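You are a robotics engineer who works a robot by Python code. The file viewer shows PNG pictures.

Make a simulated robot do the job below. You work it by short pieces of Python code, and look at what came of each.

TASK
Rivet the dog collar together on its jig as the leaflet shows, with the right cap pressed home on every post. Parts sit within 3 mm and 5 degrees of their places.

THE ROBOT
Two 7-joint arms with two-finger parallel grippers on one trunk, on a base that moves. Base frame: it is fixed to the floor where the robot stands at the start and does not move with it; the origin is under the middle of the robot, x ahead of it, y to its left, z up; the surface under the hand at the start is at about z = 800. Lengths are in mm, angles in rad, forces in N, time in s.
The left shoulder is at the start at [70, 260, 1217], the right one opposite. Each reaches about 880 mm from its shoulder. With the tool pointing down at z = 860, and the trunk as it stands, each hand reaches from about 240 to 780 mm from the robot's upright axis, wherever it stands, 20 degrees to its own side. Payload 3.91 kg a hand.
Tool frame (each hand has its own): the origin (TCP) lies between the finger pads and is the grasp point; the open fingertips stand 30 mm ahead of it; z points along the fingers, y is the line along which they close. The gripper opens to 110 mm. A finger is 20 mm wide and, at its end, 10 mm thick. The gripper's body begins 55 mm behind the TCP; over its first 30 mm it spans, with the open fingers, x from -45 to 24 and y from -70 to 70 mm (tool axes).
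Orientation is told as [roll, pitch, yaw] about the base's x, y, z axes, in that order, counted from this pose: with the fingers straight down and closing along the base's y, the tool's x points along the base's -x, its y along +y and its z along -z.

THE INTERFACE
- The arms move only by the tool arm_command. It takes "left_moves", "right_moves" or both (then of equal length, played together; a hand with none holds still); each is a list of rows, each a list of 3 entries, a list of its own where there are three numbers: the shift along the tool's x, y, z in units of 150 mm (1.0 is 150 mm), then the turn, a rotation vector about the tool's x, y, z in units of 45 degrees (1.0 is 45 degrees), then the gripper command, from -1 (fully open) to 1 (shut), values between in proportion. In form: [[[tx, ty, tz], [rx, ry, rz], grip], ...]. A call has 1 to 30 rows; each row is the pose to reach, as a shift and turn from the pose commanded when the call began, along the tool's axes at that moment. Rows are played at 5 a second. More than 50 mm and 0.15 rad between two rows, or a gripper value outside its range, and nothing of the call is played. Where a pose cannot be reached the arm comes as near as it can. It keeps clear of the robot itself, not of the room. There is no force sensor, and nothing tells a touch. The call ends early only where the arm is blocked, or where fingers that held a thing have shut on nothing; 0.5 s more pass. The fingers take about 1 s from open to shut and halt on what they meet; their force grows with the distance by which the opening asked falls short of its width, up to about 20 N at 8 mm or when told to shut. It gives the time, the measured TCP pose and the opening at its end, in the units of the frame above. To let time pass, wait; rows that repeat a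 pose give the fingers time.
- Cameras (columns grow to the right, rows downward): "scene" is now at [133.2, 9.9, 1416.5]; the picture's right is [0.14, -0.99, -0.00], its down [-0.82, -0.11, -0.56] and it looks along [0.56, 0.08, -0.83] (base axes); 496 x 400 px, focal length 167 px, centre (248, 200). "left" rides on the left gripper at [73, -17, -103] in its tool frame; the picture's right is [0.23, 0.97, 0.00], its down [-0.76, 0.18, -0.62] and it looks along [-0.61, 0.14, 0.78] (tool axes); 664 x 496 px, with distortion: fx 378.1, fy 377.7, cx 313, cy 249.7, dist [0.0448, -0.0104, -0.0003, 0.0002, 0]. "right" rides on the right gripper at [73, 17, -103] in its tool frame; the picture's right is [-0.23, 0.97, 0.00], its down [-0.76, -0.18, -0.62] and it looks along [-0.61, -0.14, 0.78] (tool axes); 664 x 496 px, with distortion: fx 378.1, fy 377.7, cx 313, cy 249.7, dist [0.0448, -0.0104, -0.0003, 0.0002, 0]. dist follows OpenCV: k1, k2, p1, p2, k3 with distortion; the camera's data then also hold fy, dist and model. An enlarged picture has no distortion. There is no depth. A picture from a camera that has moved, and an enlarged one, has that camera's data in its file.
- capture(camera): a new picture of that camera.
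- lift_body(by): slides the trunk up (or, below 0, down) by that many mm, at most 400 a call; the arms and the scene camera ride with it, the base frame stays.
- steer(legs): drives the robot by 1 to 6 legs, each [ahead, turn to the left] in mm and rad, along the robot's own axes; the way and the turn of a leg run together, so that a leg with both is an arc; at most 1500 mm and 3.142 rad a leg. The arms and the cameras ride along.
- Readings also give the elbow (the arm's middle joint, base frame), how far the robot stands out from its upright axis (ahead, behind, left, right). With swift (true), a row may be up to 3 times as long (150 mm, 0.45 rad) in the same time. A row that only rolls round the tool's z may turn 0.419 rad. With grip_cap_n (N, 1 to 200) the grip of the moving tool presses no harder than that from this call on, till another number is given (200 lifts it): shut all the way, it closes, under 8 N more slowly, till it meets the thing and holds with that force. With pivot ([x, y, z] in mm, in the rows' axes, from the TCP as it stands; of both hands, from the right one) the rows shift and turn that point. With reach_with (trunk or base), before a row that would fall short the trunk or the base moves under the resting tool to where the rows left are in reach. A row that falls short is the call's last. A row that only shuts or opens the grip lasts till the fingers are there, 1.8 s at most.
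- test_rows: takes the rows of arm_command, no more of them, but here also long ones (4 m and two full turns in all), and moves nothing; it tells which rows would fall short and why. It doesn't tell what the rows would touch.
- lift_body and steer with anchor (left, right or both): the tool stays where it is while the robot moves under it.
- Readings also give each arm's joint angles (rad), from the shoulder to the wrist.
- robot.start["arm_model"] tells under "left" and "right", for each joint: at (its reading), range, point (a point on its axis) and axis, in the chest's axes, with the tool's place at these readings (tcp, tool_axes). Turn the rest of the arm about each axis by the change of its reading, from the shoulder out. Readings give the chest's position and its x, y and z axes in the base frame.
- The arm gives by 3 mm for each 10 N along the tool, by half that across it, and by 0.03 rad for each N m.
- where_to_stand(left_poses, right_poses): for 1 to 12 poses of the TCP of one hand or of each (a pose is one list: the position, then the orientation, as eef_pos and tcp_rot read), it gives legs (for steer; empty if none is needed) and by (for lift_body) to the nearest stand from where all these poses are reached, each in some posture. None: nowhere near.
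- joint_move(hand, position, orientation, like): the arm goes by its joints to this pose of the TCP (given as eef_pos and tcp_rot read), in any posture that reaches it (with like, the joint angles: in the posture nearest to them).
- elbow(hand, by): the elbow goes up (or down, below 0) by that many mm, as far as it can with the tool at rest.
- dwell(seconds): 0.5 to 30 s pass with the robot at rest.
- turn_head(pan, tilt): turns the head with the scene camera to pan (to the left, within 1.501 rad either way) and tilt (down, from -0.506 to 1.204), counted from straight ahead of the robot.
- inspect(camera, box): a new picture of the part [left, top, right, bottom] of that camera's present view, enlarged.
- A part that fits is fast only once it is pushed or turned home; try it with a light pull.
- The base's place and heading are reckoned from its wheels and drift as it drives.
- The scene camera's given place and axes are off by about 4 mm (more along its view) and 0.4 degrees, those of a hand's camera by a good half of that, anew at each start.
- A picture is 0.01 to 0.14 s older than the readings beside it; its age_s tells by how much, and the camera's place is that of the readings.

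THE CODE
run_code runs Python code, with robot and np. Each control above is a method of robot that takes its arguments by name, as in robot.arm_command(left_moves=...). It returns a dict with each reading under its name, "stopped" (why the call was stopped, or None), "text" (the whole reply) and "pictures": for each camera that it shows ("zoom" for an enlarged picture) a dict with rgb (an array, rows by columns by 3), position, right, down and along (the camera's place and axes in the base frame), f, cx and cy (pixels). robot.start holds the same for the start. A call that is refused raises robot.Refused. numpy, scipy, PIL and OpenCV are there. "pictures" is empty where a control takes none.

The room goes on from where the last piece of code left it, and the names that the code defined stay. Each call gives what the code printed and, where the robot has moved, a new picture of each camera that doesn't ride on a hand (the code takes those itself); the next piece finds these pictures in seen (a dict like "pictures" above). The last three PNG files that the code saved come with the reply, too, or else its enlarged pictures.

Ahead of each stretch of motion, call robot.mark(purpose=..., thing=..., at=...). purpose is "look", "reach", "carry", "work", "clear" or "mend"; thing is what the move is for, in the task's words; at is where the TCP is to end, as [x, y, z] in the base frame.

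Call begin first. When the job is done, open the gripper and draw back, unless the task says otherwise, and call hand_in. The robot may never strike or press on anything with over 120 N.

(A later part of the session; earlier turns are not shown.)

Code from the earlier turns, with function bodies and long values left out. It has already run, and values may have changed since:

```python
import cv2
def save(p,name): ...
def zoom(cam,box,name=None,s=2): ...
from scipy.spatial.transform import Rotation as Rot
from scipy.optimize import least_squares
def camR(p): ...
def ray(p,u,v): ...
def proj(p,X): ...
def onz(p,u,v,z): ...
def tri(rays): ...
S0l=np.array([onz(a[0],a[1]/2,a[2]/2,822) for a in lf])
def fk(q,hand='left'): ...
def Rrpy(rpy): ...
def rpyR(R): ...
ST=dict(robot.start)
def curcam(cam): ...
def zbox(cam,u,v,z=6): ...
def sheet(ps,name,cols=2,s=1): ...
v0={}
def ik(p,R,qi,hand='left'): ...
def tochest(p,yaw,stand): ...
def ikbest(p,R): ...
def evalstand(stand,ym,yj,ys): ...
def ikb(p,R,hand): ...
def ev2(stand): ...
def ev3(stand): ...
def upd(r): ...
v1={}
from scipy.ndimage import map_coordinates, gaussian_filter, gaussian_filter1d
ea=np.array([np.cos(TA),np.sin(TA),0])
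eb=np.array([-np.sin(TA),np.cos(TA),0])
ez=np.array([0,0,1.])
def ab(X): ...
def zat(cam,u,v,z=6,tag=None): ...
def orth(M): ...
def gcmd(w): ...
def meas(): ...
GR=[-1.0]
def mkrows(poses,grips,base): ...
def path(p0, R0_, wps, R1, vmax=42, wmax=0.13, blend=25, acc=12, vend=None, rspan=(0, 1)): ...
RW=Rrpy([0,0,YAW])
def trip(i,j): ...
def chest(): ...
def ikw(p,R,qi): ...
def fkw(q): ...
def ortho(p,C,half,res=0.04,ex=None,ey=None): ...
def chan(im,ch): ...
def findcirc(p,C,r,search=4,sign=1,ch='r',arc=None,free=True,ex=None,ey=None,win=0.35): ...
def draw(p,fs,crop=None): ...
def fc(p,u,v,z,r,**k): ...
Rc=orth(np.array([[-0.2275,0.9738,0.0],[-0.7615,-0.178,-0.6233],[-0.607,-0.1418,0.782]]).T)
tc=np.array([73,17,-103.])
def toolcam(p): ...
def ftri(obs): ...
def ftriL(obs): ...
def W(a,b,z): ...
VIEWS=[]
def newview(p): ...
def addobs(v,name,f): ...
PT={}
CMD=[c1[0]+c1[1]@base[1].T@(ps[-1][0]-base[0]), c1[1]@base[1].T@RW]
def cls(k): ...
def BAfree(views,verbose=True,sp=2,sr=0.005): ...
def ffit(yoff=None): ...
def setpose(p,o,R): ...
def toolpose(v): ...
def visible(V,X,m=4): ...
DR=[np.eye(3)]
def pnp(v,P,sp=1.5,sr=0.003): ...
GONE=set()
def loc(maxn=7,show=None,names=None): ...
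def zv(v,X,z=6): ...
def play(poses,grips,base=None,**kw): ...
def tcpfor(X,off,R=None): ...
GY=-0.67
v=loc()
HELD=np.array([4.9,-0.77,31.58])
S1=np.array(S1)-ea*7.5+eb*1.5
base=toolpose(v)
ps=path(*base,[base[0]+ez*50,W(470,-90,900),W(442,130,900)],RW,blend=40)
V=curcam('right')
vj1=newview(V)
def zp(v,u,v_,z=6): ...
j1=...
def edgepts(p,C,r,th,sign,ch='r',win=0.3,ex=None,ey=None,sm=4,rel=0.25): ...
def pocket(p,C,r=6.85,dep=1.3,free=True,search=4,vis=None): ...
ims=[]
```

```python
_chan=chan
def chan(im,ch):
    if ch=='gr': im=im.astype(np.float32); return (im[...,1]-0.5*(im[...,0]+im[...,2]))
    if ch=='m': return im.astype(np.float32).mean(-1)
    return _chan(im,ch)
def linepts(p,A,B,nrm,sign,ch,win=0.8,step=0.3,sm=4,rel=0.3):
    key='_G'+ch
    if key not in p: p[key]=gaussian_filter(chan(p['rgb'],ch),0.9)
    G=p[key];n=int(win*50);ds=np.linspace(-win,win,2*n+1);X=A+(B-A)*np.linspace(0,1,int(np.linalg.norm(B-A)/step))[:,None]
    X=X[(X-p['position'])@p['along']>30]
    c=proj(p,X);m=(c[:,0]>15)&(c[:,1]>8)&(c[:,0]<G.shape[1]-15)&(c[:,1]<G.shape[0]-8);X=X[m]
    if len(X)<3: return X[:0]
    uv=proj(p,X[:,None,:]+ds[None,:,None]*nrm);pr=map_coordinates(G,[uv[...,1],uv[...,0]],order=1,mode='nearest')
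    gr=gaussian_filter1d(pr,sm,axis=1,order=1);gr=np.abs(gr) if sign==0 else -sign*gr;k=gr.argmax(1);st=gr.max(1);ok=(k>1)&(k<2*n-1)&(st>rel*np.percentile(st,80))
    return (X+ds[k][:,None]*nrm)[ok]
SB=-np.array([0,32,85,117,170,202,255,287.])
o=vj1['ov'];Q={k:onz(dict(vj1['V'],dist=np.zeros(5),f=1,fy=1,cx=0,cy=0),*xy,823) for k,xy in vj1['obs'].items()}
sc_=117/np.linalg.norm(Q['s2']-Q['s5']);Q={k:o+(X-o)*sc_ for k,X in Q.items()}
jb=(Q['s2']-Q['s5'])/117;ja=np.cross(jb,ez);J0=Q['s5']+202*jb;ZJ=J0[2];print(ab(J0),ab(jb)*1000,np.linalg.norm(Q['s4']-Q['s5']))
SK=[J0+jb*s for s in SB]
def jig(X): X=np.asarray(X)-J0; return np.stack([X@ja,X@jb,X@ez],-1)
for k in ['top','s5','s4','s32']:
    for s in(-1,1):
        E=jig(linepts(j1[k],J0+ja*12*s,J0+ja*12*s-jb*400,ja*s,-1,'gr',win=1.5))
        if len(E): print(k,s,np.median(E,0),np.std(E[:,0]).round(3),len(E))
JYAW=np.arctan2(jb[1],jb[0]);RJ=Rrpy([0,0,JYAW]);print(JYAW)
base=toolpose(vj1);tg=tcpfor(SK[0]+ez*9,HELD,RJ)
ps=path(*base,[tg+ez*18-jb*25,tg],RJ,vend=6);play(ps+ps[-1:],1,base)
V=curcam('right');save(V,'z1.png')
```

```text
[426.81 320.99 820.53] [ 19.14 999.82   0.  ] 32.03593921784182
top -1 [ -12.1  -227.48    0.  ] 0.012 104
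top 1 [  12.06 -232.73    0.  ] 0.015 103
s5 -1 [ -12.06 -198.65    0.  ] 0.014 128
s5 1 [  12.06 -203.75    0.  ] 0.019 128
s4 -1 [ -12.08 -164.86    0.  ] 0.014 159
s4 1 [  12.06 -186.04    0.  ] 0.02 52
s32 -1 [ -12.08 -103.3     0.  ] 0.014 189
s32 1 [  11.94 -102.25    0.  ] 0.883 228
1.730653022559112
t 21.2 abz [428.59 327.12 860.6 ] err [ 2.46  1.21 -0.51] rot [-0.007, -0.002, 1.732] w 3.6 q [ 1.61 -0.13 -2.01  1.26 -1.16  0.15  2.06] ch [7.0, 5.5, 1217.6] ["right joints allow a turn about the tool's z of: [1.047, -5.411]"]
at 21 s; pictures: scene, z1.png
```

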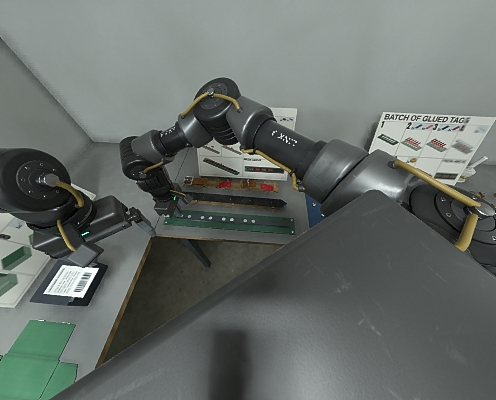

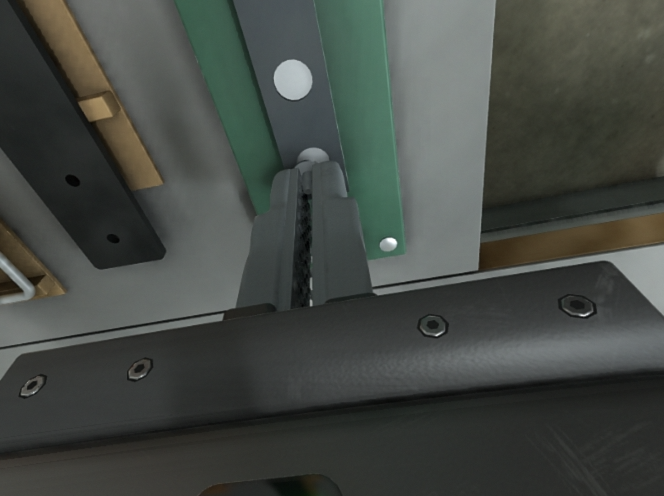

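```python
RP=6.82;DEP=1.92;HW=12.06
FILLED=set()
def fingermask(p,m=8):
    w=ST['right_gripper_width']/2;T=toolcam(p);M=np.zeros(p['rgb'].shape[:2],np.uint8)
    for s in(-1,1):
        for c in ([[x,s*(w+y)+GY,z] for x in(-9.5,10.8) for y in(0,10.5) for z in(30,-55)],[[x,s*(w+y)+GY,z] for x in(-10.5,11.5) for y in(0,15) for z in(6,-55)]):
            cv2.fillConvexPoly(M,cv2.convexHull(proj(T,np.array(c)).astype(np.int32)),1)
    return M
def heldmask(p,M,circles):
    T=toolcam(p);th=np.linspace(0,2*np.pi,40)
    c=np.concatenate([np.asarray(C)+r*np.stack([np.cos(th),np.sin(th),0*th],1) for C,r in circles])
    cv2.fillConvexPoly(M,cv2.convexHull(proj(T,c).astype(np.int32)),1);return M
def unmasked(p,E):
    if len(E)==0 or '_M' not in p: return E
    uv=np.round(proj(p,E)).astype(int);uv[:,0]=uv[:,0].clip(0,p['_M'].shape[1]-1);uv[:,1]=uv[:,1].clip(0,p['_M'].shape[0]-1)
    return E[p['_M'][uv[:,1],uv[:,0]]==0]
def repose(v,pics):
    for p in pics: p['position']=v['ov'].copy();p['right'],p['down'],p['along']=v['Rv'].T
    v['V']=setpose(v['V'],v['ov'],v['Rv'])
def fitedges(v,feats,sp=2,sr=0.002,sig=0.15):
    # feats: (kind, E world pts under the current pose, anchor, radius or normal)
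    Rp=v['R']@DR[0];D=[(k,(E-v['ov'])@v['Rv'],A,x) for k,E,A,x in feats if len(E)]
    def f(d):
        R=Rot.from_rotvec(d[3:]).as_matrix()@Rp;o=v['pos']+d[:3];res=[]
        for k,c,A,x in D:
            w=c@R.T;X=o+w*((A[2]-o[2])/w[:,2:3])-A
            res.append((np.linalg.norm(X,axis=1)-x if k=='c' else X@x)/sig)
        r_=np.concatenate(res);r_=np.sign(r_)*np.sqrt(np.log1p((r_/0.4)**2))*0.4
        return np.r_[r_,d[:3]/sp,d[3:]/sr]
    d0=np.r_[v['ov']-v['pos'],Rot.from_matrix(v['Rv']@Rp.T).as_rotvec()]
    s=least_squares(f,d0,x_scale='jac');d=s.x;v['Rv']=Rot.from_rotvec(d[3:]).as_matrix()@Rp;v['ov']=v['pos']+d[:3]
    v['med']=np.median(np.abs(s.fun[:-6]))*sig;v['n']=len(s.fun)-6
def startview():
    V=curcam('right');v=newview(V);v['cmd']=tuple(CMD);v['ov']=v['pos'].copy();v['Rv']=v['R']@DR[0];v['V']=setpose(V,v['ov'],v['Rv']);return v
def drawE(p,Es):
    im=p['rgb'].copy()
    for E in Es:
        if len(E):
            for u,v_ in proj(p,E[::2]): cv2.circle(im,(int(round(u)),int(round(v_))),1,(255,0,0),-1)
    return im
def drawcirc(im,p,C,r,col=(0,255,0),ex=None,ey=None,n=36):
    ex=ea if ex is None else ex; ey=eb if ey is None else ey
    for t in np.linspace(0,2*np.pi,n,endpoint=False):
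        u,v_=proj(p,C+r*(np.cos(t)*ex+np.sin(t)*ey));cv2.circle(im,(int(round(u)),int(round(v_))),1,col,-1)
def report(v):
    o,R=toolpose(v);print('locj',jig(o),(rpyR(R)-[0,0,JYAW])*1000,'n',v['n'],'med %.3f'%v['med'],'read-vis',ab(v['tcp']-o),'cam-vis',ab(v['pos']-v['R']@DR[0]@Rc.T@tc-o),'cmd-vis',ab(v['cmd'][0]-o))
def locj(i,held=True,show='z1.png'):
    v=startview();pics=[zp(v,308,160),zp(v,295,85),zp(v,285,41)]
    for p in pics:
        M=fingermask(p)
        if held: heldmask(p,M,[(HELD,6.5),(HELD+[0,0,1.6],6.5)])
        p['_M']=cv2.dilate(M,np.ones((7,7),np.uint8))
    # coarse
    cand=[]
    for j in [i+1,i]:
        if j>7 or j in FILLED: continue
        for p in pics:
            u,w=proj(p,SK[j])
            if j!=i and -30<w<400: f=findcirc(p,SK[j]-ez*DEP,RP,search=4,arc=[10,170],free=False)
            elif j==i and 90<w<450: f=findcirc(p,SK[j],RP,search=4,arc=[215,325],free=False)
            else: continue
            if f and f['q']>0.6: cand.append((f['C']-SK[j])*[1,1,0]);break
    if cand: v['ov']=v['ov']-cand[0];repose(v,pics)
    else: print('no coarse fix')
    for it in range(3):
        feats=[];per=[]
        for p in pics:
            n0=len(feats);wn=0.6 if it==0 else 0.3
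            for j in range(8):
                if j in FILLED or not -150<proj(p,SK[j])[1]<650 or abs(SB[j]-SB[i])>70: continue
                d=ab(SK[j]-p['position']);az=np.arctan2(d[1],d[0])
                feats.append(('c',unmasked(p,edgepts(p,SK[j],RP,az+np.radians(np.arange(100,260,2.)),1,win=wn)),SK[j],RP))
                if not(held and j==i): feats.append(('c',unmasked(p,edgepts(p,SK[j]-ez*DEP,RP,az+np.radians(np.arange(-80,80,2.)),1,win=wn)),SK[j]-ez*DEP,RP))
            for s in(-1,1):
                A=J0+ja*HW*s;feats.append(('l',unmasked(p,linepts(p,A+jb*(SB[i]-4),A+jb*(SB[i]-90),ja*s,-1,'gr',win=1.5 if it==0 else 0.5,step=0.5)),A,ja))
            per.append([f[1] for f in feats[n0:]])
        if it==2 and show:
            ims=[drawE(p,E) for p,E in zip(pics,per)]
        fitedges(v,feats);repose(v,pics)
    report(v);v['pics']=pics;o,R=toolpose(v)
    if held:
        f=findcirc(pics[0],o+R@(HELD-[0,0,11.8]),1.14,search=0.6,free=False,ch='m',arc=[20,200]);
        if f: print('tip in tool',R.T@(f['C']-o),'q %.2f'%f['q'])
        print('foot top - pocket rim',jig(o+R@HELD)-jig(SK[i]))
        if show: drawcirc(ims[0],pics[0],o+R@HELD,6.49);drawcirc(ims[0],pics[0],o+R@(HELD-[0,0,11.8]),1.14,n=10)
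    if show: sheet(ims[:2],show)
    return v
v=locj(0)
LC=curcam('left');sheet([zat('left',*proj(LC,SK[0]))],'z2.png',cols=1,s=1.5)
side0=dict(v=v,h1=zp(v,72,181),h0=zp(v,113,238),scr=zp(v,388,244))
```

```text
locj [ 1.46  6.34 38.46] [-3.14 -4.49  3.31] n 530 med 0.019 read-vis [ 0.19 -0.18  1.61] cam-vis [-0.35  0.75  1.23] cmd-vis [1.98 0.03 3.45]
tip in tool [ 4.92 -0.79 19.78] q 0.64
foot top - pocket rim [2.35 1.58 6.86]
at 21 s; pictures: z1.png, z2.png
```

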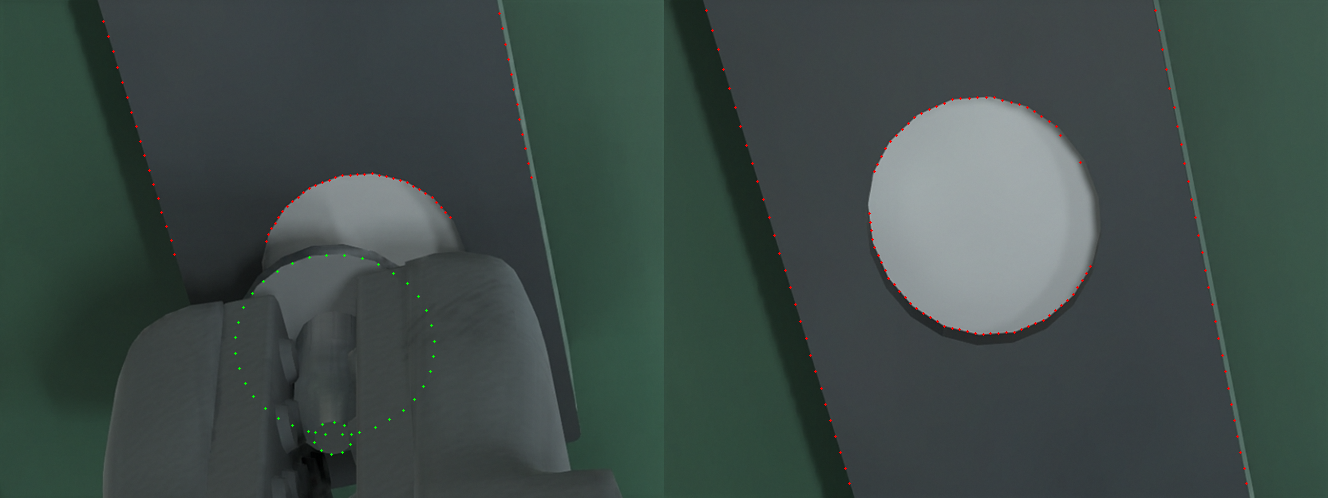

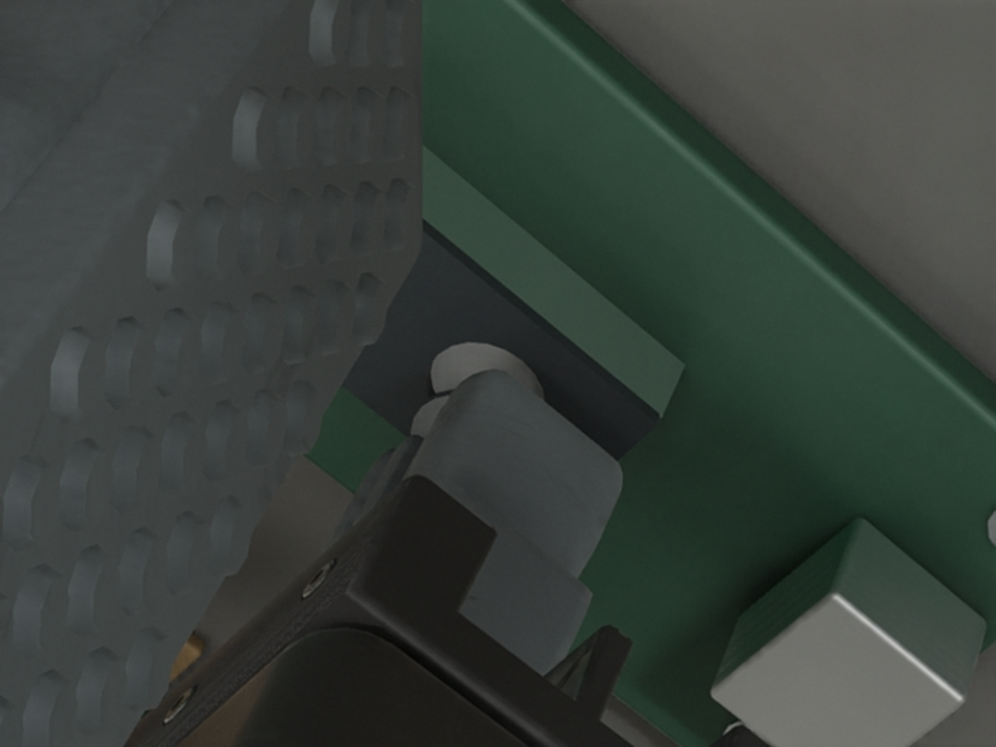

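```python
def nudge(v,X,off,n=2,hold=1,g=None,R=None,**kw):
    base=toolpose(v);R=base[1] if R is None else R;tg=tcpfor(X,off,R);rv=Rot.from_matrix(base[1].T@R).as_rotvec()
    ps=[(base[0]+(tg-base[0])*f,base[1]@Rot.from_rotvec(rv*f).as_matrix()) for f in np.linspace(0,1,n+1)[1:]]
    return play(ps+ps[-1:]*hold,GR[0] if g is None else g,base,**kw)
nudge(v,SK[0]+ez*3.0,HELD)
v=locj(0)
```

```text
t 22.1 abz [426.53 325.26 854.9 ] err [ 0.51 -0.5  -0.23] rot [-0.007, 0.0, 1.732] w 3.6 q [ 1.6  -0.13 -2.01  1.27 -1.15  0.14  2.07] ch [6.9, 5.5, 1217.6] ["right joints allow a turn about the tool's z of: [1.047, -5.411]"]
locj [-1.    4.18 33.91] [-5.18 -5.38  3.1 ] n 444 med 0.020 read-vis [0.63 0.06 0.46] cam-vis [-0.44  1.41  0.78] cmd-vis [2.1  0.6  4.15]
tip in tool [ 4.92 -0.78 19.78] q 0.63
foot top - pocket rim [-0.05 -0.54  2.31]
at 22 s; pictures: scene, z1.png
```

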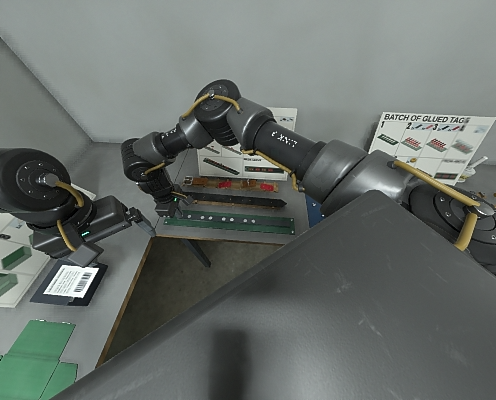

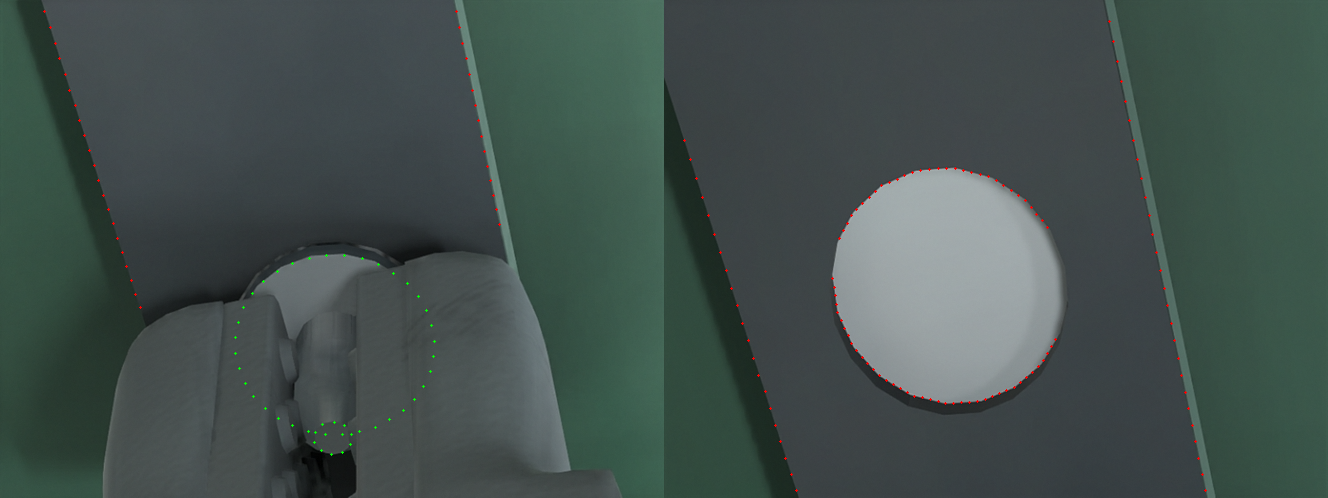

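```python
def seat(v,X,off,zs,g=None,hold=1,**kw):
    base=toolpose(v);ps=[(tcpfor(X+ez*z,off,base[1]),base[1]) for z in zs]
    return play(ps+ps[-1:]*hold,GR[0] if g is None else g,base,**kw)
seat(v,SK[0],HELD,[2.0,0.6,-0.8])
v=locj(0)
sheet([zat('left',*proj(LC,SK[0]))],'z2.png',cols=1,s=1.5)
```

```text
t 23.1 abz [427.02 326.89 853.1 ] err [1.07 1.16 1.77] rot [-0.004, 0.0, 1.732] w 3.6 q [ 1.59 -0.13 -2.01  1.27 -1.15  0.14  2.06] ch [6.7, 5.5, 1217.6] ["right joints allow a turn about the tool's z of: [1.047, -5.411]"]
locj [-0.44  4.59 31.7 ] [-3.35 -2.87  2.71] n 441 med 0.019 read-vis [0.56 1.31 0.86] cam-vis [1.3  0.9  0.36] cmd-vis [1.6  0.73 3.24]
tip in tool [ 4.92 -0.77 19.78] q 0.61
foot top - pocket rim [ 0.45 -0.22  0.11]
at 23 s; pictures: scene, z1.png, z2.png
```

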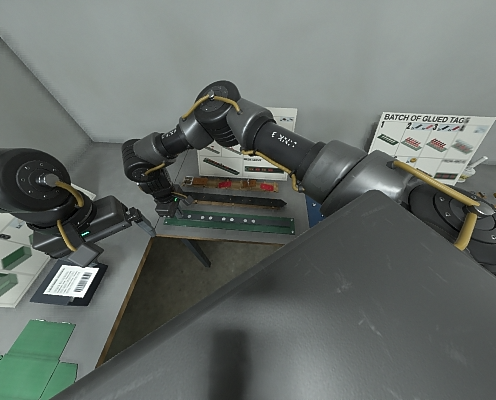

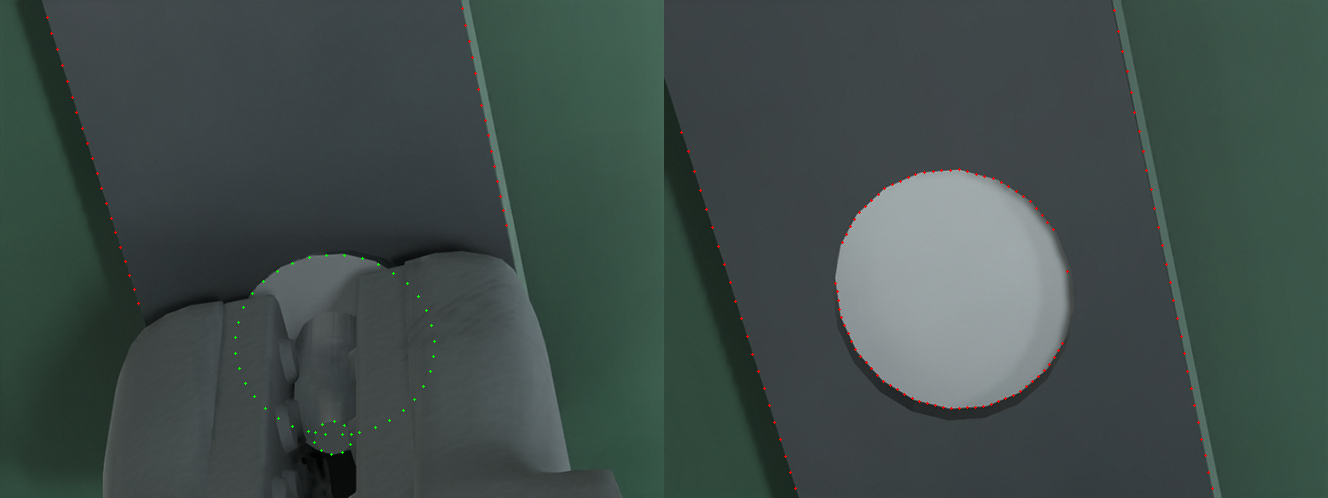

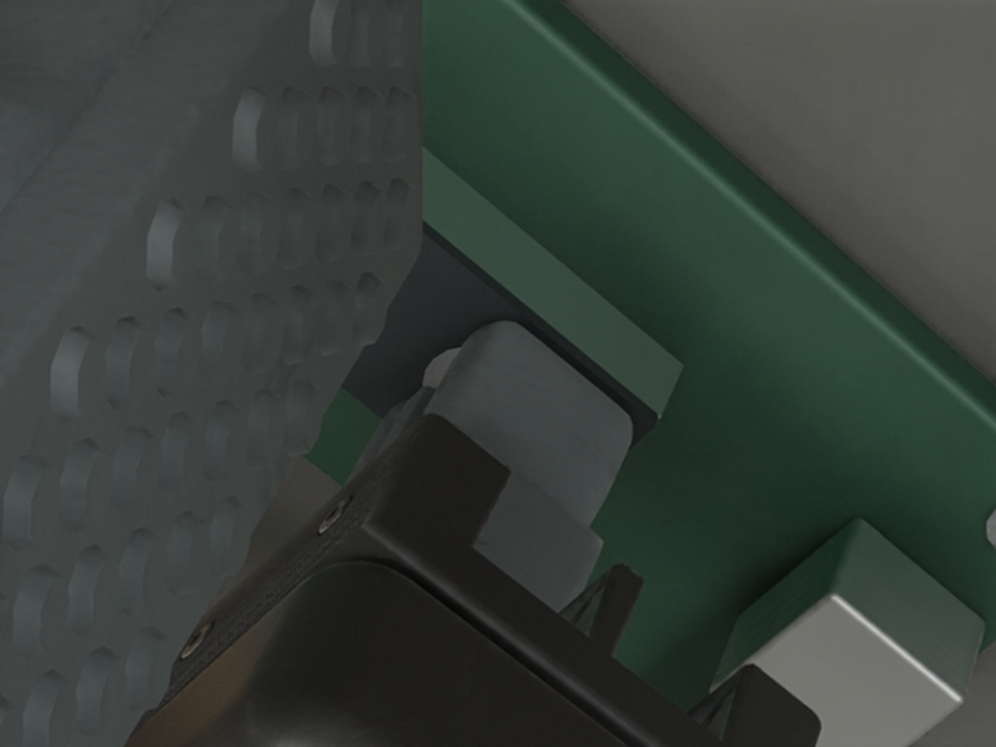

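```python
robot.mark(purpose='clear',thing='post',at=[*map(float,SK[0][:2]),885])
play([tuple(CMD)],gcmd(20))
FILLED.add(0)
v=locj(0,held=False,show=None)
def checkpost(v,i,name='z1.png'):
    p=zv(v,SK[i]+ez*3);f=findcirc(p,SK[i],6.49,search=1.5,arc=[[-30,50],[130,210],[220,320]],win=0.2);ft=findcirc(p,SK[i]+ez*11.8,1.14,search=2,ch='m')
    print('foot',jig(f['C'])-jig(SK[i]),'r %.2f q %.2f'%(f['r'],f['q']),'tip',jig(ft['C'])-jig(SK[i]),'r %.2f q %.2f'%(ft['r'],ft['q']))
    if name: sheet([p['rgb'],draw(p,[f,ft])],name)
    return p
checkpost(v,0)
sheet([zat('left',*proj(LC,SK[0]))],'z2.png',cols=1,s=1.5)
```

```text
t 23.8 abz [427.52 326.8  853.  ] err [-0.54  0.49 -2.48] rot [-0.004, 0.0, 1.732] w 20.0 q [ 1.59 -0.13 -2.01  1.26 -1.15  0.14  2.06] ch [6.9, 5.6, 1217.6] ["right joints allow a turn about the tool's z of: [1.047, -5.411]"]
locj [ 0.18  4.54 31.54] [-0.27 -3.17  2.89] n 441 med 0.020 read-vis [0.44 1.28 0.93] cam-vis [-0.65  0.99  1.1 ] cmd-vis [0.98 0.8  3.41]
foot [ 0.37 -0.24  0.  ] r 6.50 q 0.99 tip [ 0.39 -0.24 11.8 ] r 1.14 q 0.87
at 24 s; pictures: scene, z1.png, z2.png
```

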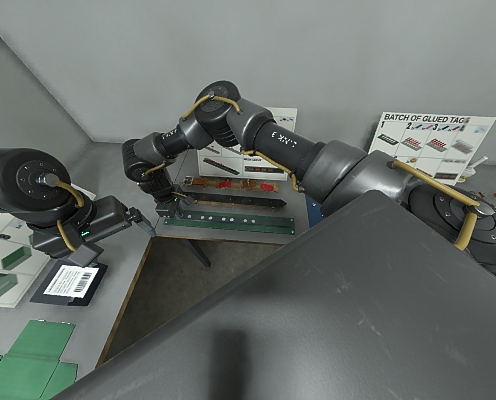

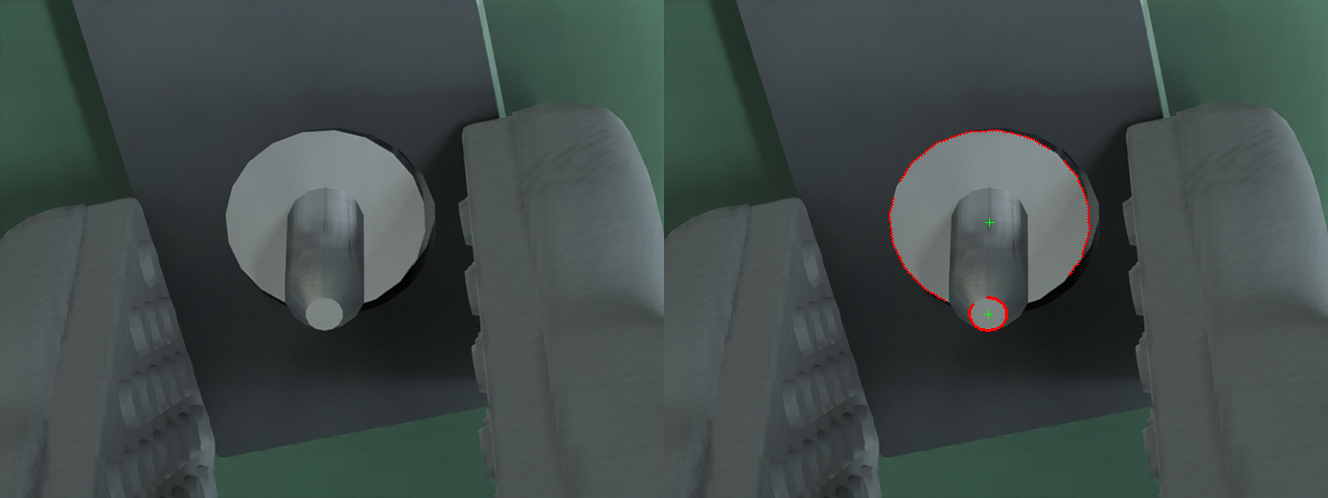

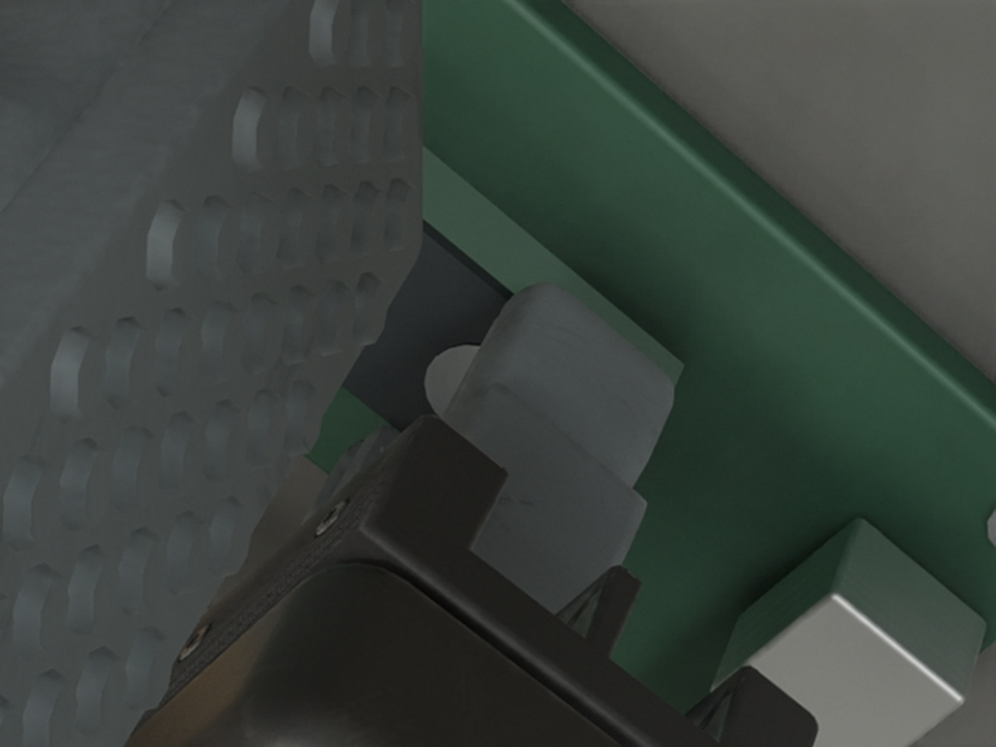

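```python
for v_ in VIEWS[1:]:
    o,R=toolpose(v_);print(ab(o),ab(v_['cmd'][0]-o),Rot.from_matrix(v_['cmd'][1]@R.T).as_rotvec()*1000)
def offat(X):
    vs=[v_ for v_ in VIEWS[1:] if ('med' in v_ or len(v_['obs'])>=5) and not v_.get('contact')]
    w=np.array([np.exp(-np.linalg.norm(toolpose(v_)[0]-X)/100-(ST['time']-v_['t'])/60) for v_ in vs]);w/=w.sum()
    return sum(wi*(v_['cmd'][0]-toolpose(v_)[0]) for wi,v_ in zip(w,vs)),sum(wi*Rot.from_matrix(v_['cmd'][1]@toolpose(v_)[1].T).as_rotvec() for wi,v_ in zip(w,vs))
def travel(wps,R1,g,lift=0,blend=30,hold=0,gspan=None,test=True,**kw):
    dp,dr=offat(wps[-1]);W_=([CMD[0]+ez*lift] if lift else [])+[np.asarray(w)+dp for w in wps]
    pk={k:kw.pop(k) for k in ['vmax','acc','vend','rspan'] if k in kw};pk.setdefault('vend',7)
    ps=path(CMD[0],CMD[1],W_,Rot.from_rotvec(dr).as_matrix()@R1,blend=blend,**pk);ps+=ps[-1:]*hold
    gs=[g]*len(ps) if gspan is None else list(np.interp(np.linspace(0,1,len(ps)),gspan,[GR[0],g]))
    if test:
        t=robot.test_rows(right_moves=mkrows(ps,[float(x) for x in gs],tuple(CMD)))['text']
        if 'every row' not in t: raise Exception(t)
    return play(ps,gs,**kw)
def f3(X): return [float(x) for x in X]
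def topost(k,R=None):
    R=RW if R is None else R
    tg=tcpfor(PT[k],[5,GY,35],R);robot.mark(purpose='reach',thing='post',at=f3(tg-ez*3))
    travel([W(465,-110,890),tg+ez*42,tg],R,gcmd(20),lift=38,blend=25)
    v=loc();o,R=toolpose(v);print('post in tool',R.T@(PT[k]-o));return v
v=topost('p1');save(v['V'],'z1.png')
```

```text
[ 596.53 -310.01  902.66] [0.72 1.01 2.34] [-1.65 -5.66  2.33]
[ 580.08 -310.56  853.93] [1.97 0.37 2.9 ] [ 0.96 -5.94 -3.53]
[ 580.36 -310.86  839.17] [ 2.85 -0.    1.25] [ 0.79 -5.44 -3.59]
[ 581.48 -311.1   836.79] [2.5  0.07 2.08] [ 1.2  -7.28 -4.17]
[441.85 129.3  899.91] [4.03 1.36 1.1 ] [ 2.57 -5.04 -0.01]
[428.4  327.3  858.99] [1.98 0.03 3.45] [-2.36 -2.67 -3.32]
[425.89 325.19 854.44] [2.1  0.6  4.15] [-3.56 -0.79 -3.1 ]
[426.46 325.58 852.24] [1.6  0.73 3.24] [-0.8  -2.19 -2.72]
[427.08 325.52 852.07] [0.98 0.8  3.41] [-0.6  -5.29 -2.91]
t 29.0 abz [ 559.45 -302.64  840.1 ] err [ 0.48 -0.51 -2.23] rot [-0.005, 0.003, 1.741] w 20.0 q [ 1.72  1.65 -2.16  2.02 -1.17 -0.2   0.96] ch [8.1, 5.6, 1220.1] ["right joints allow a turn about the tool's z of: [1.92, -3.84]"]
loc [ 557.52 -301.49  839.34] [-2.13  1.14 -7.96] n 8 err px 0.14 read-vis [ 1.93 -1.16  0.76] cam-vis [-0.28 -0.32 -0.37]
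post in tool [ 5.9   0.07 34.13]
at 29 s; pictures: scene, z1.png
```

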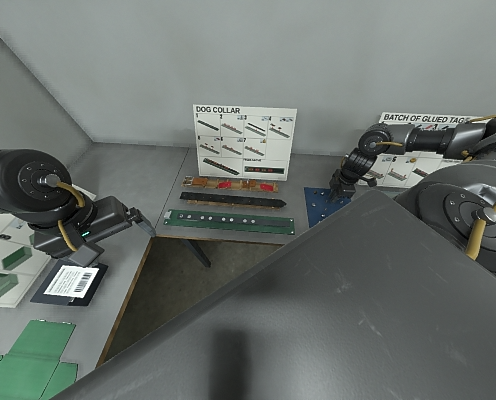

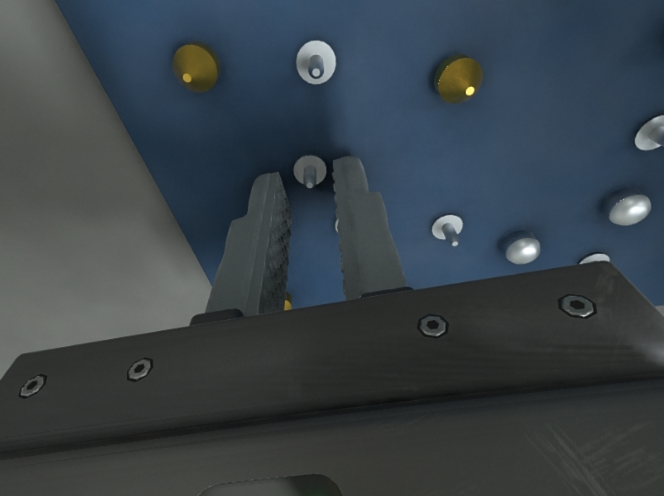

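```python
def addmat(v,k,uv):
    p=zp(v,*uv)
    if k[0]=='p':
        f=findcirc(p,onz(v['V'],*uv,PT['p0'][2]),6.49,search=6);PT[k]=f['C'];PT[k+'t']=f['C']+ez*11.78;print(k,ab(f['C']),f['r'],f['q'])
    else:
        f=findcirc(p,onz(v['V'],*uv,PT['c0t'][2]),1.23,search=8);PT[k+'t']=f['C'];print(k,ab(f['C']),f['r'],f['q'])
addmat(v,'p7',(653,132))
def grabpost(v,k):
    global HELD
    base=toolpose(v);tg=tcpfor(PT[k],[5.2,-0.77,32.6],base[1])
    play([(tg,base[1])]*2,[gcmd(14),1],base);GONE.add(k)
    v=loc();o,R=toolpose(v);p=zv(v,PT[k]);t=R.T@(PT[k]-o);t[1]=-0.77
    ft=findcirc(p,o+R@t+ez*11.78,1.14,search=1,free=False,ch='m',arc=[20,200])
    f=findcirc(p,ft['C']-ez*11.78,6.49,search=0,arc=[225,320],free=False,win=0.3)
    HELD=R.T@(f['C']-o);print('held',HELD,'q %.2f'%f['q'],'tip',R.T@(ft['C']-o),'q %.2f'%ft['q'])
    sheet([draw(p,[f,ft])],'z0.png',cols=1)
    assert np.linalg.norm((f['C']-ft['C'])[:2])<0.3 and 2.5<ST['right_gripper_width']<5.5
def carrypost(i):
    tg=tcpfor(SK[i]+ez*6,HELD,RJ);robot.mark(purpose='carry',thing='post',at=f3(tg-ez*6))
    travel([W(465,-110,888),tg+ez*24-jb*15,tg],RJ,1,lift=45,blend=25,hold=1)
    return locj(i)
grabpost(v,'p1');v=carrypost(1)
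```

```text
p7 [ 432.16 -291.72  805.21] 6.493735716338408 0.6083333333333333
t 29.7 abz [ 557.73 -303.75  839.5 ] err [ 1.04 -1.58  1.69] rot [-0.004, 0.003, 1.751] w 3.6 q [ 1.72  1.65 -2.16  2.01 -1.16 -0.2   0.95] ch [8.1, 5.6, 1220.1] ["right joints allow a turn about the tool's z of: [1.92, -3.84]"]
loc [ 557.02 -302.51  838.4 ] [-0.86  0.62  0.91] n 7 err px 0.13 read-vis [ 0.71 -1.25  1.1 ] cam-vis [ 0.12 -1.09 -0.78]
held [ 5.68 -0.76 33.19] q 1.00 tip [ 5.67 -0.77 21.41] q 0.58
t 34.9 abz [425.82 294.39 861.4 ] err [-1.39 -0.85 -1.88] rot [-0.004, 0.006, 1.732] w 3.6 q [ 1.61 -0.05 -1.99  1.43 -1.17  0.08  2.13] ch [7.2, 6.4, 1220.2] ["right joints allow a turn about the tool's z of: [1.047, -5.411]"]
locj [ -0.62 -26.25  39.67] [-1.25  2.19  1.53] n 443 med 0.019 read-vis [ 0.14 -0.37  1.19] cam-vis [0.88 0.25 1.73] cmd-vis [1.52 0.47 3.07]
tip in tool [ 5.7  -0.76 21.39] q 0.92
foot top - pocket rim [ 0.18 -0.    6.5 ]
at 35 s; pictures: scene, z0.png, z1.png
```

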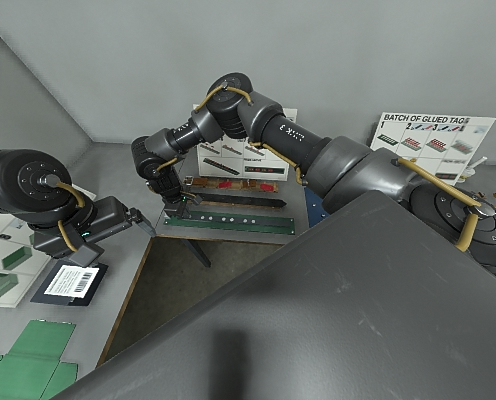

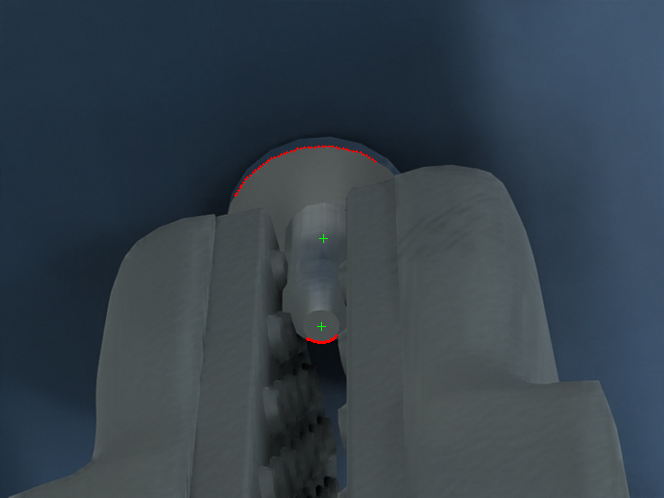

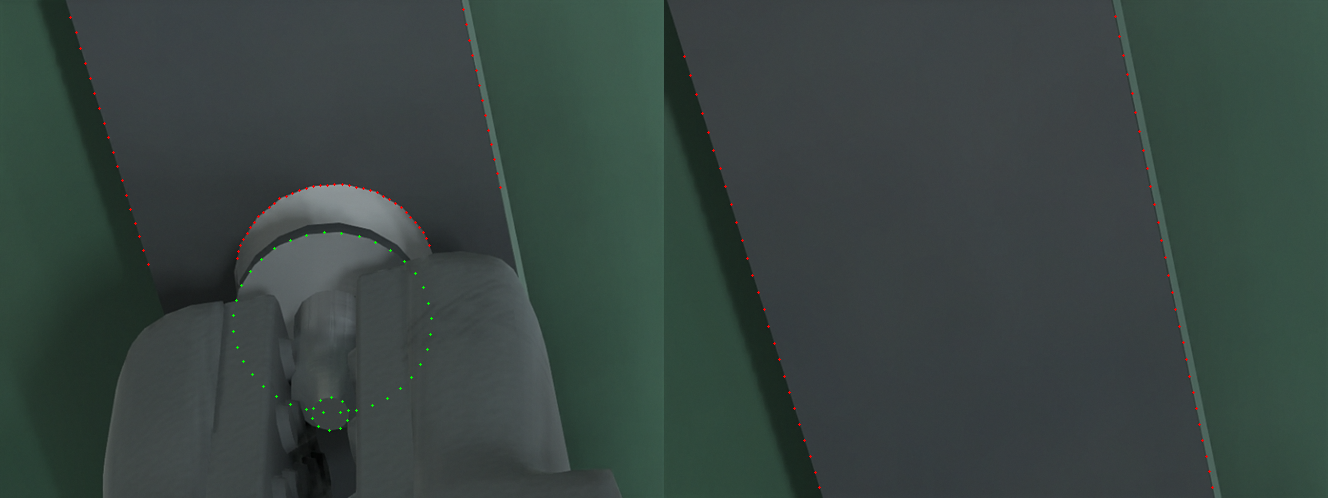

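```python
seat(v,SK[1],HELD,[4,2,0.6,-0.4])
v=locj(1)
```

```text
t 35.9 abz [427.29 295.24 854.  ] err [1.8  0.48 0.69] rot [-0.004, 0.006, 1.732] w 3.6 q [ 1.59 -0.05 -1.99  1.42 -1.16  0.08  2.12] ch [7.2, 6.5, 1220.2] ["right joints allow a turn about the tool's z of: [1.047, -5.411]"]
locj [ -0.35 -26.7   33.05] [-0.51  3.01  0.73] n 377 med 0.019 read-vis [1.34 0.94 0.41] cam-vis [1.12 1.93 0.44] cmd-vis [1.08 0.94 2.79]
tip in tool [ 5.7  -0.76 21.39] q 0.88
foot top - pocket rim [ 0.43 -0.49 -0.12]
at 36 s; pictures: scene, z1.png
```

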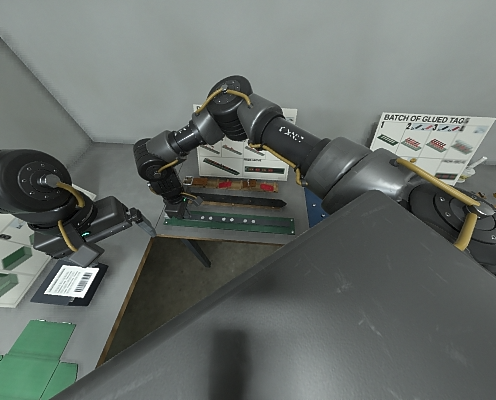

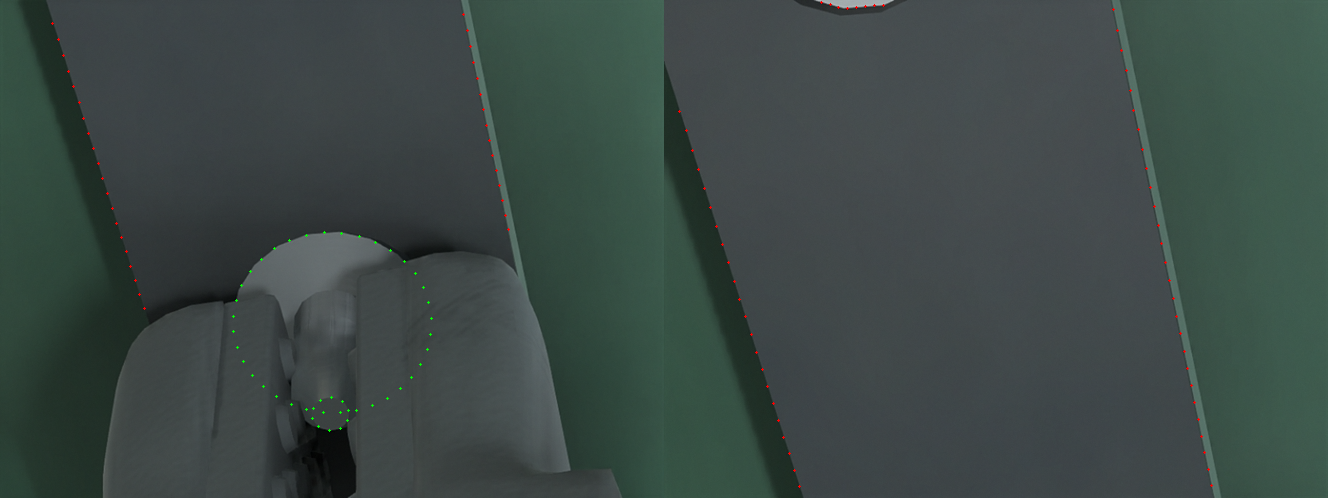

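```python
def release(i):
    robot.mark(purpose='clear',thing='post',at=f3(SK[i]+ez*70))
    play([tuple(CMD)],gcmd(20));FILLED.add(i)
    v=locj(i,held=False,show=None);checkpost(v,i,'z2.png');return v
release(1)
v=topost('p2');save(v['V'],'z1.png')
```

```text
t 36.7 abz [426.96 292.86 853.  ] err [-0.06 -2.38 -3.38] rot [-0.003, 0.005, 1.728] w 19.6 q [ 1.59 -0.05 -1.99  1.42 -1.16  0.07  2.12] ch [7.2, 6.4, 1220.2] ["right joints allow a turn about the tool's z of: [1.047, -5.411]"]
locj [  0.04 -27.37  32.56] [ 0.76  2.94 -2.56] n 402 med 0.018 read-vis [ 0.64 -0.76 -0.09] cam-vis [1.16 1.99 0.41] cmd-vis [0.7  1.62 3.29]
foot [ 0.42 -0.55  0.  ] r 6.48 q 0.97 tip [ 0.42 -0.54 11.8 ] r 1.14 q 0.86
t 42.3 abz [ 547.67 -340.25  842.9 ] err [ 0.34 -0.57  0.32] rot [-0.007, -0.003, 1.745] w 19.6 q [ 1.52  1.75 -1.97  2.   -1.14 -0.18  0.84] ch [7.2, 5.3, 1219.5] ["right joints allow a turn about the tool's z of: [2.094, -3.84]"]
loc [ 546.65 -339.26  842.01] [-5.39 -4.   -3.5 ] n 6 err px 0.12 read-vis [ 1.02 -0.99  0.89] cam-vis [ 0.29  0.62 -0.62]
post in tool [ 5.52  0.6  36.77]
at 42 s; pictures: scene, z2.png, z1.png
```

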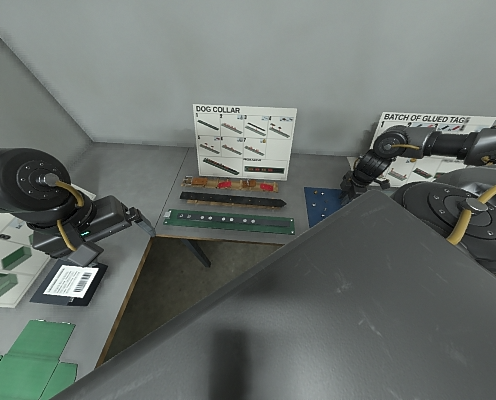

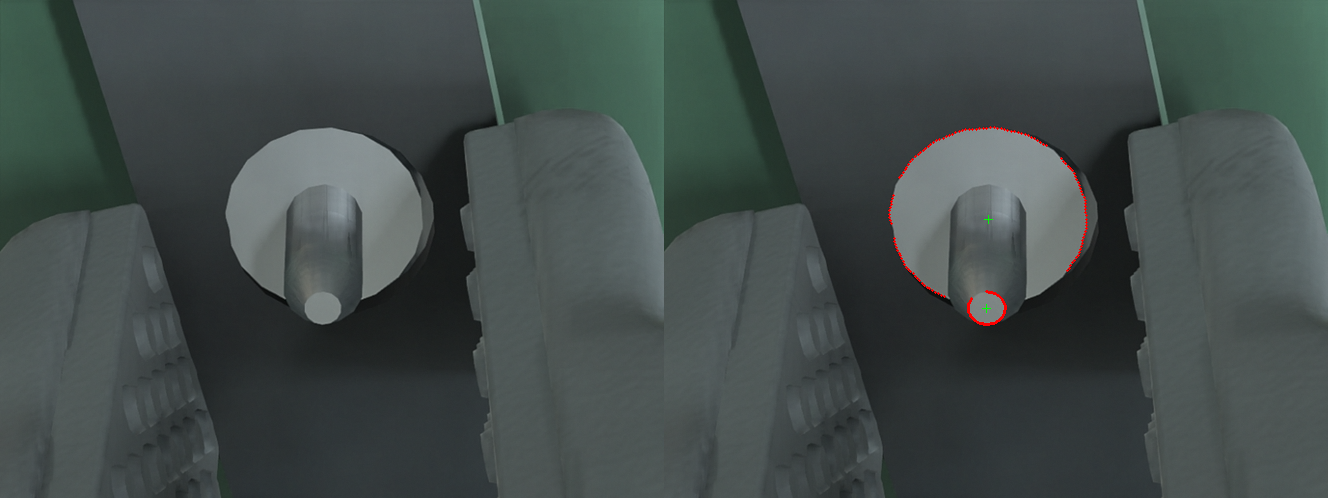

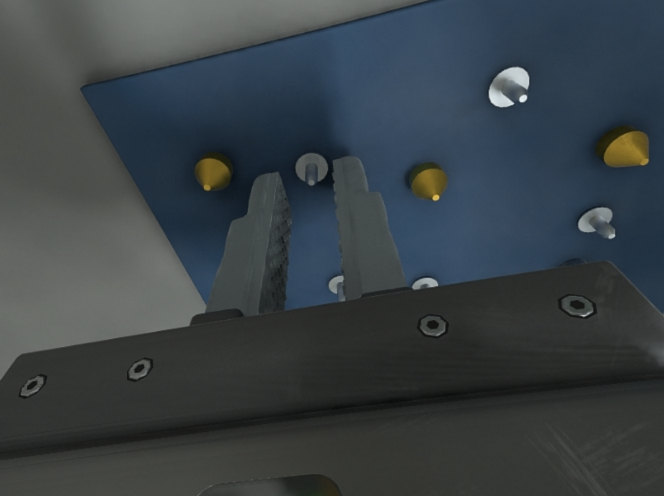

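```python
addmat(v,'p5',(509,86));addmat(v,'c3',(645,161))
grabpost(v,'p2');v=carrypost(2)
```

```text
p5 [ 472.67 -358.27  805.21] 6.494233273844419 0.8666666666666667
c3 [ 431.05 -326.42  819.17] 1.225004514488633 0.6833333333333333
t 42.9 abz [ 546.77 -342.42  837.1 ] err [ 1.47 -2.86 -0.73] rot [-0.007, -0.003, 1.745] w 4.0 q [ 1.51  1.74 -1.98  2.   -1.12 -0.18  0.83] ch [7.2, 5.3, 1219.5] ["right joints allow a turn about the tool's z of: [2.094, -3.84]"]
loc [ 546.03 -340.24  836.87] [-4.38 -4.45 -3.68] n 5 err px 0.10 read-vis [ 0.74 -2.18  0.23] cam-vis [-0.13 -0.8  -0.01]
held [ 4.48 -0.76 31.64] q 0.83 tip [ 4.38 -0.82 19.86] q 0.76
t 47.9 abz [426.94 239.92 858.9 ] err [ 1.09 -1.39 -2.53] rot [-0.003, 0.002, 1.728] w 4.0 q [ 1.58  0.1  -1.94  1.67 -1.21 -0.04  2.21] ch [7.0, 7.2, 1221.0] ["right joints allow a turn about the tool's z of: [0.873, -5.411]"]
locj [  0.26 -82.31  37.42] [-2.96 -1.95 -3.  ] n 507 med 0.019 read-vis [1.45 1.23 0.94] cam-vis [0.4  0.47 0.13] cmd-vis [0.36 2.62 3.48]
tip in tool [ 4.34 -0.83 19.84] q 0.88
foot top - pocket rim [ 1.1  -1.74  5.78]
at 48 s; pictures: scene, z0.png, z1.png
```

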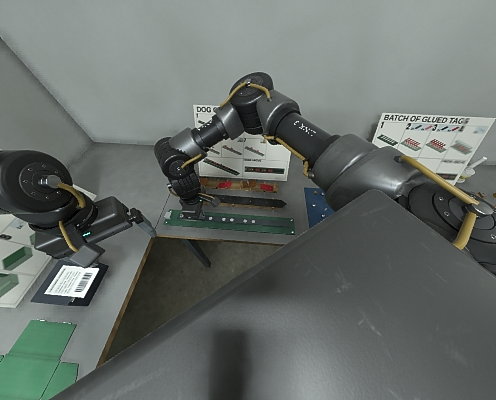

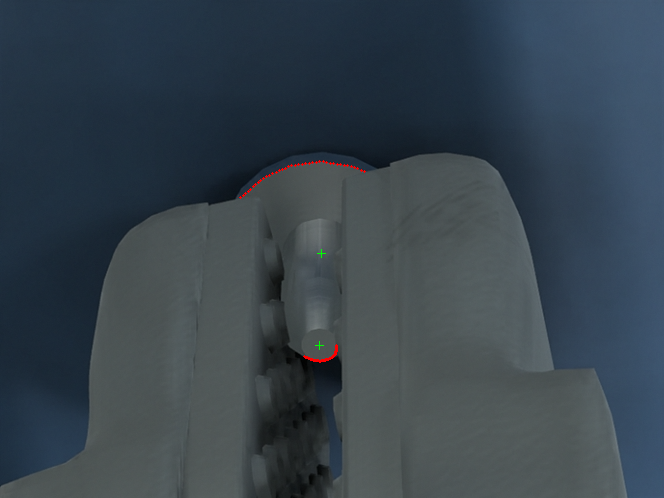

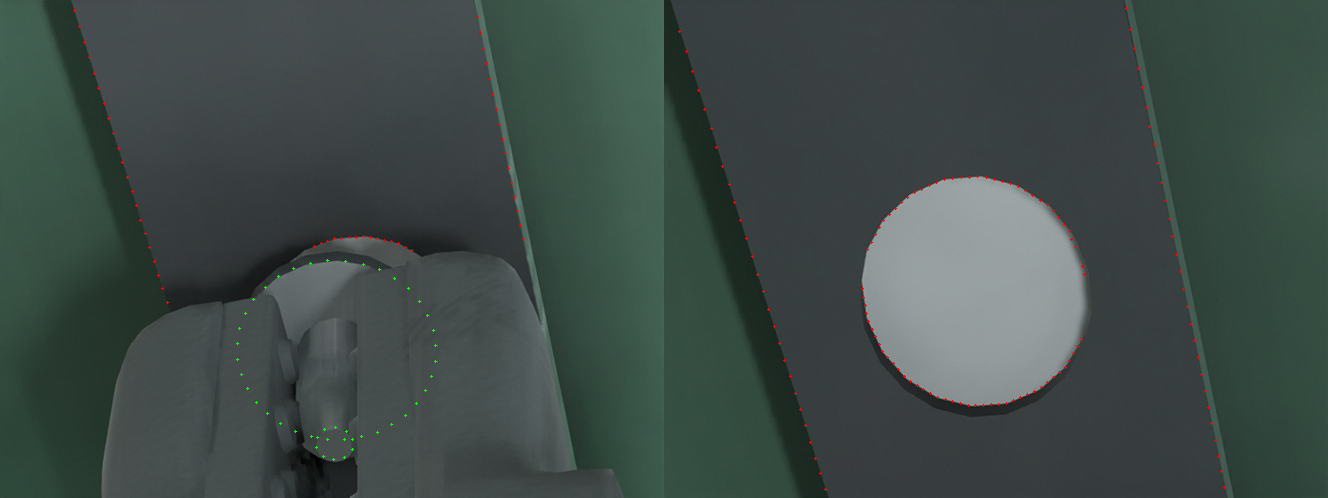

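```python
HELD=np.array([4.38,-0.79,31.64])
def footerr(v,i): o,R=toolpose(v); return jig(o+R@HELD)-jig(SK[i])
def setpost(v,i):
    e=footerr(v,i)
    if np.linalg.norm(e[:2])>0.7:
        nudge(v,SK[i]+ez*3.3,HELD);v=locj(i);zs=[2.3,0.8,-0.4]
    else: zs=[4,2.2,0.8,-0.4]
    seat(v,SK[i]+BIAS,HELD,zs);v=locj(i);v['contact']=True
    return v,footerr(v,i)
BIAS=-0.15*ja+0.25*jb
v,e=setpost(v,2)
```

```text
t 48.6 abz [424.93 240.59 856.1 ] err [0.53 0.25 0.62] rot [-0.003, 0.002, 1.728] w 4.0 q [ 1.57  0.09 -1.94  1.66 -1.21 -0.04  2.21] ch [7.0, 7.3, 1221.0] ["right joints allow a turn about the tool's z of: [0.873, -5.411]"]
locj [ -1.61 -79.85  34.11] [-1.67 -1.02 -2.12] n 493 med 0.019 read-vis [ 1.25 -0.6   1.45] cam-vis [ 0.55  0.17 -0.05] cmd-vis [1.08 1.77 4.31]
tip in tool [ 4.34 -0.81 19.84] q 0.83
foot top - pocket rim [-0.78  0.8   2.47]
t 49.5 abz [424.49 240.97 853.4 ] err [0.2  0.35 1.62] rot [-0.003, 0.001, 1.728] w 4.0 q [ 1.57  0.09 -1.94  1.66 -1.2  -0.04  2.2 ] ch [6.8, 5.6, 1221.2] ["right joints allow a turn about the tool's z of: [0.873, -5.411]"]
locj [ -1.34 -79.59  33.38] [-3.09 -4.72 -2.45] n 494 med 0.019 read-vis [ 0.54 -0.47 -0.51] cam-vis [-0.57  0.79 -0.02] cmd-vis [1.42 0.95 2.18]
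tip in tool [ 4.35 -0.8  19.84] q 0.66
foot top - pocket rim [-0.46  1.18  1.72]
at 50 s; pictures: scene, z1.png
```

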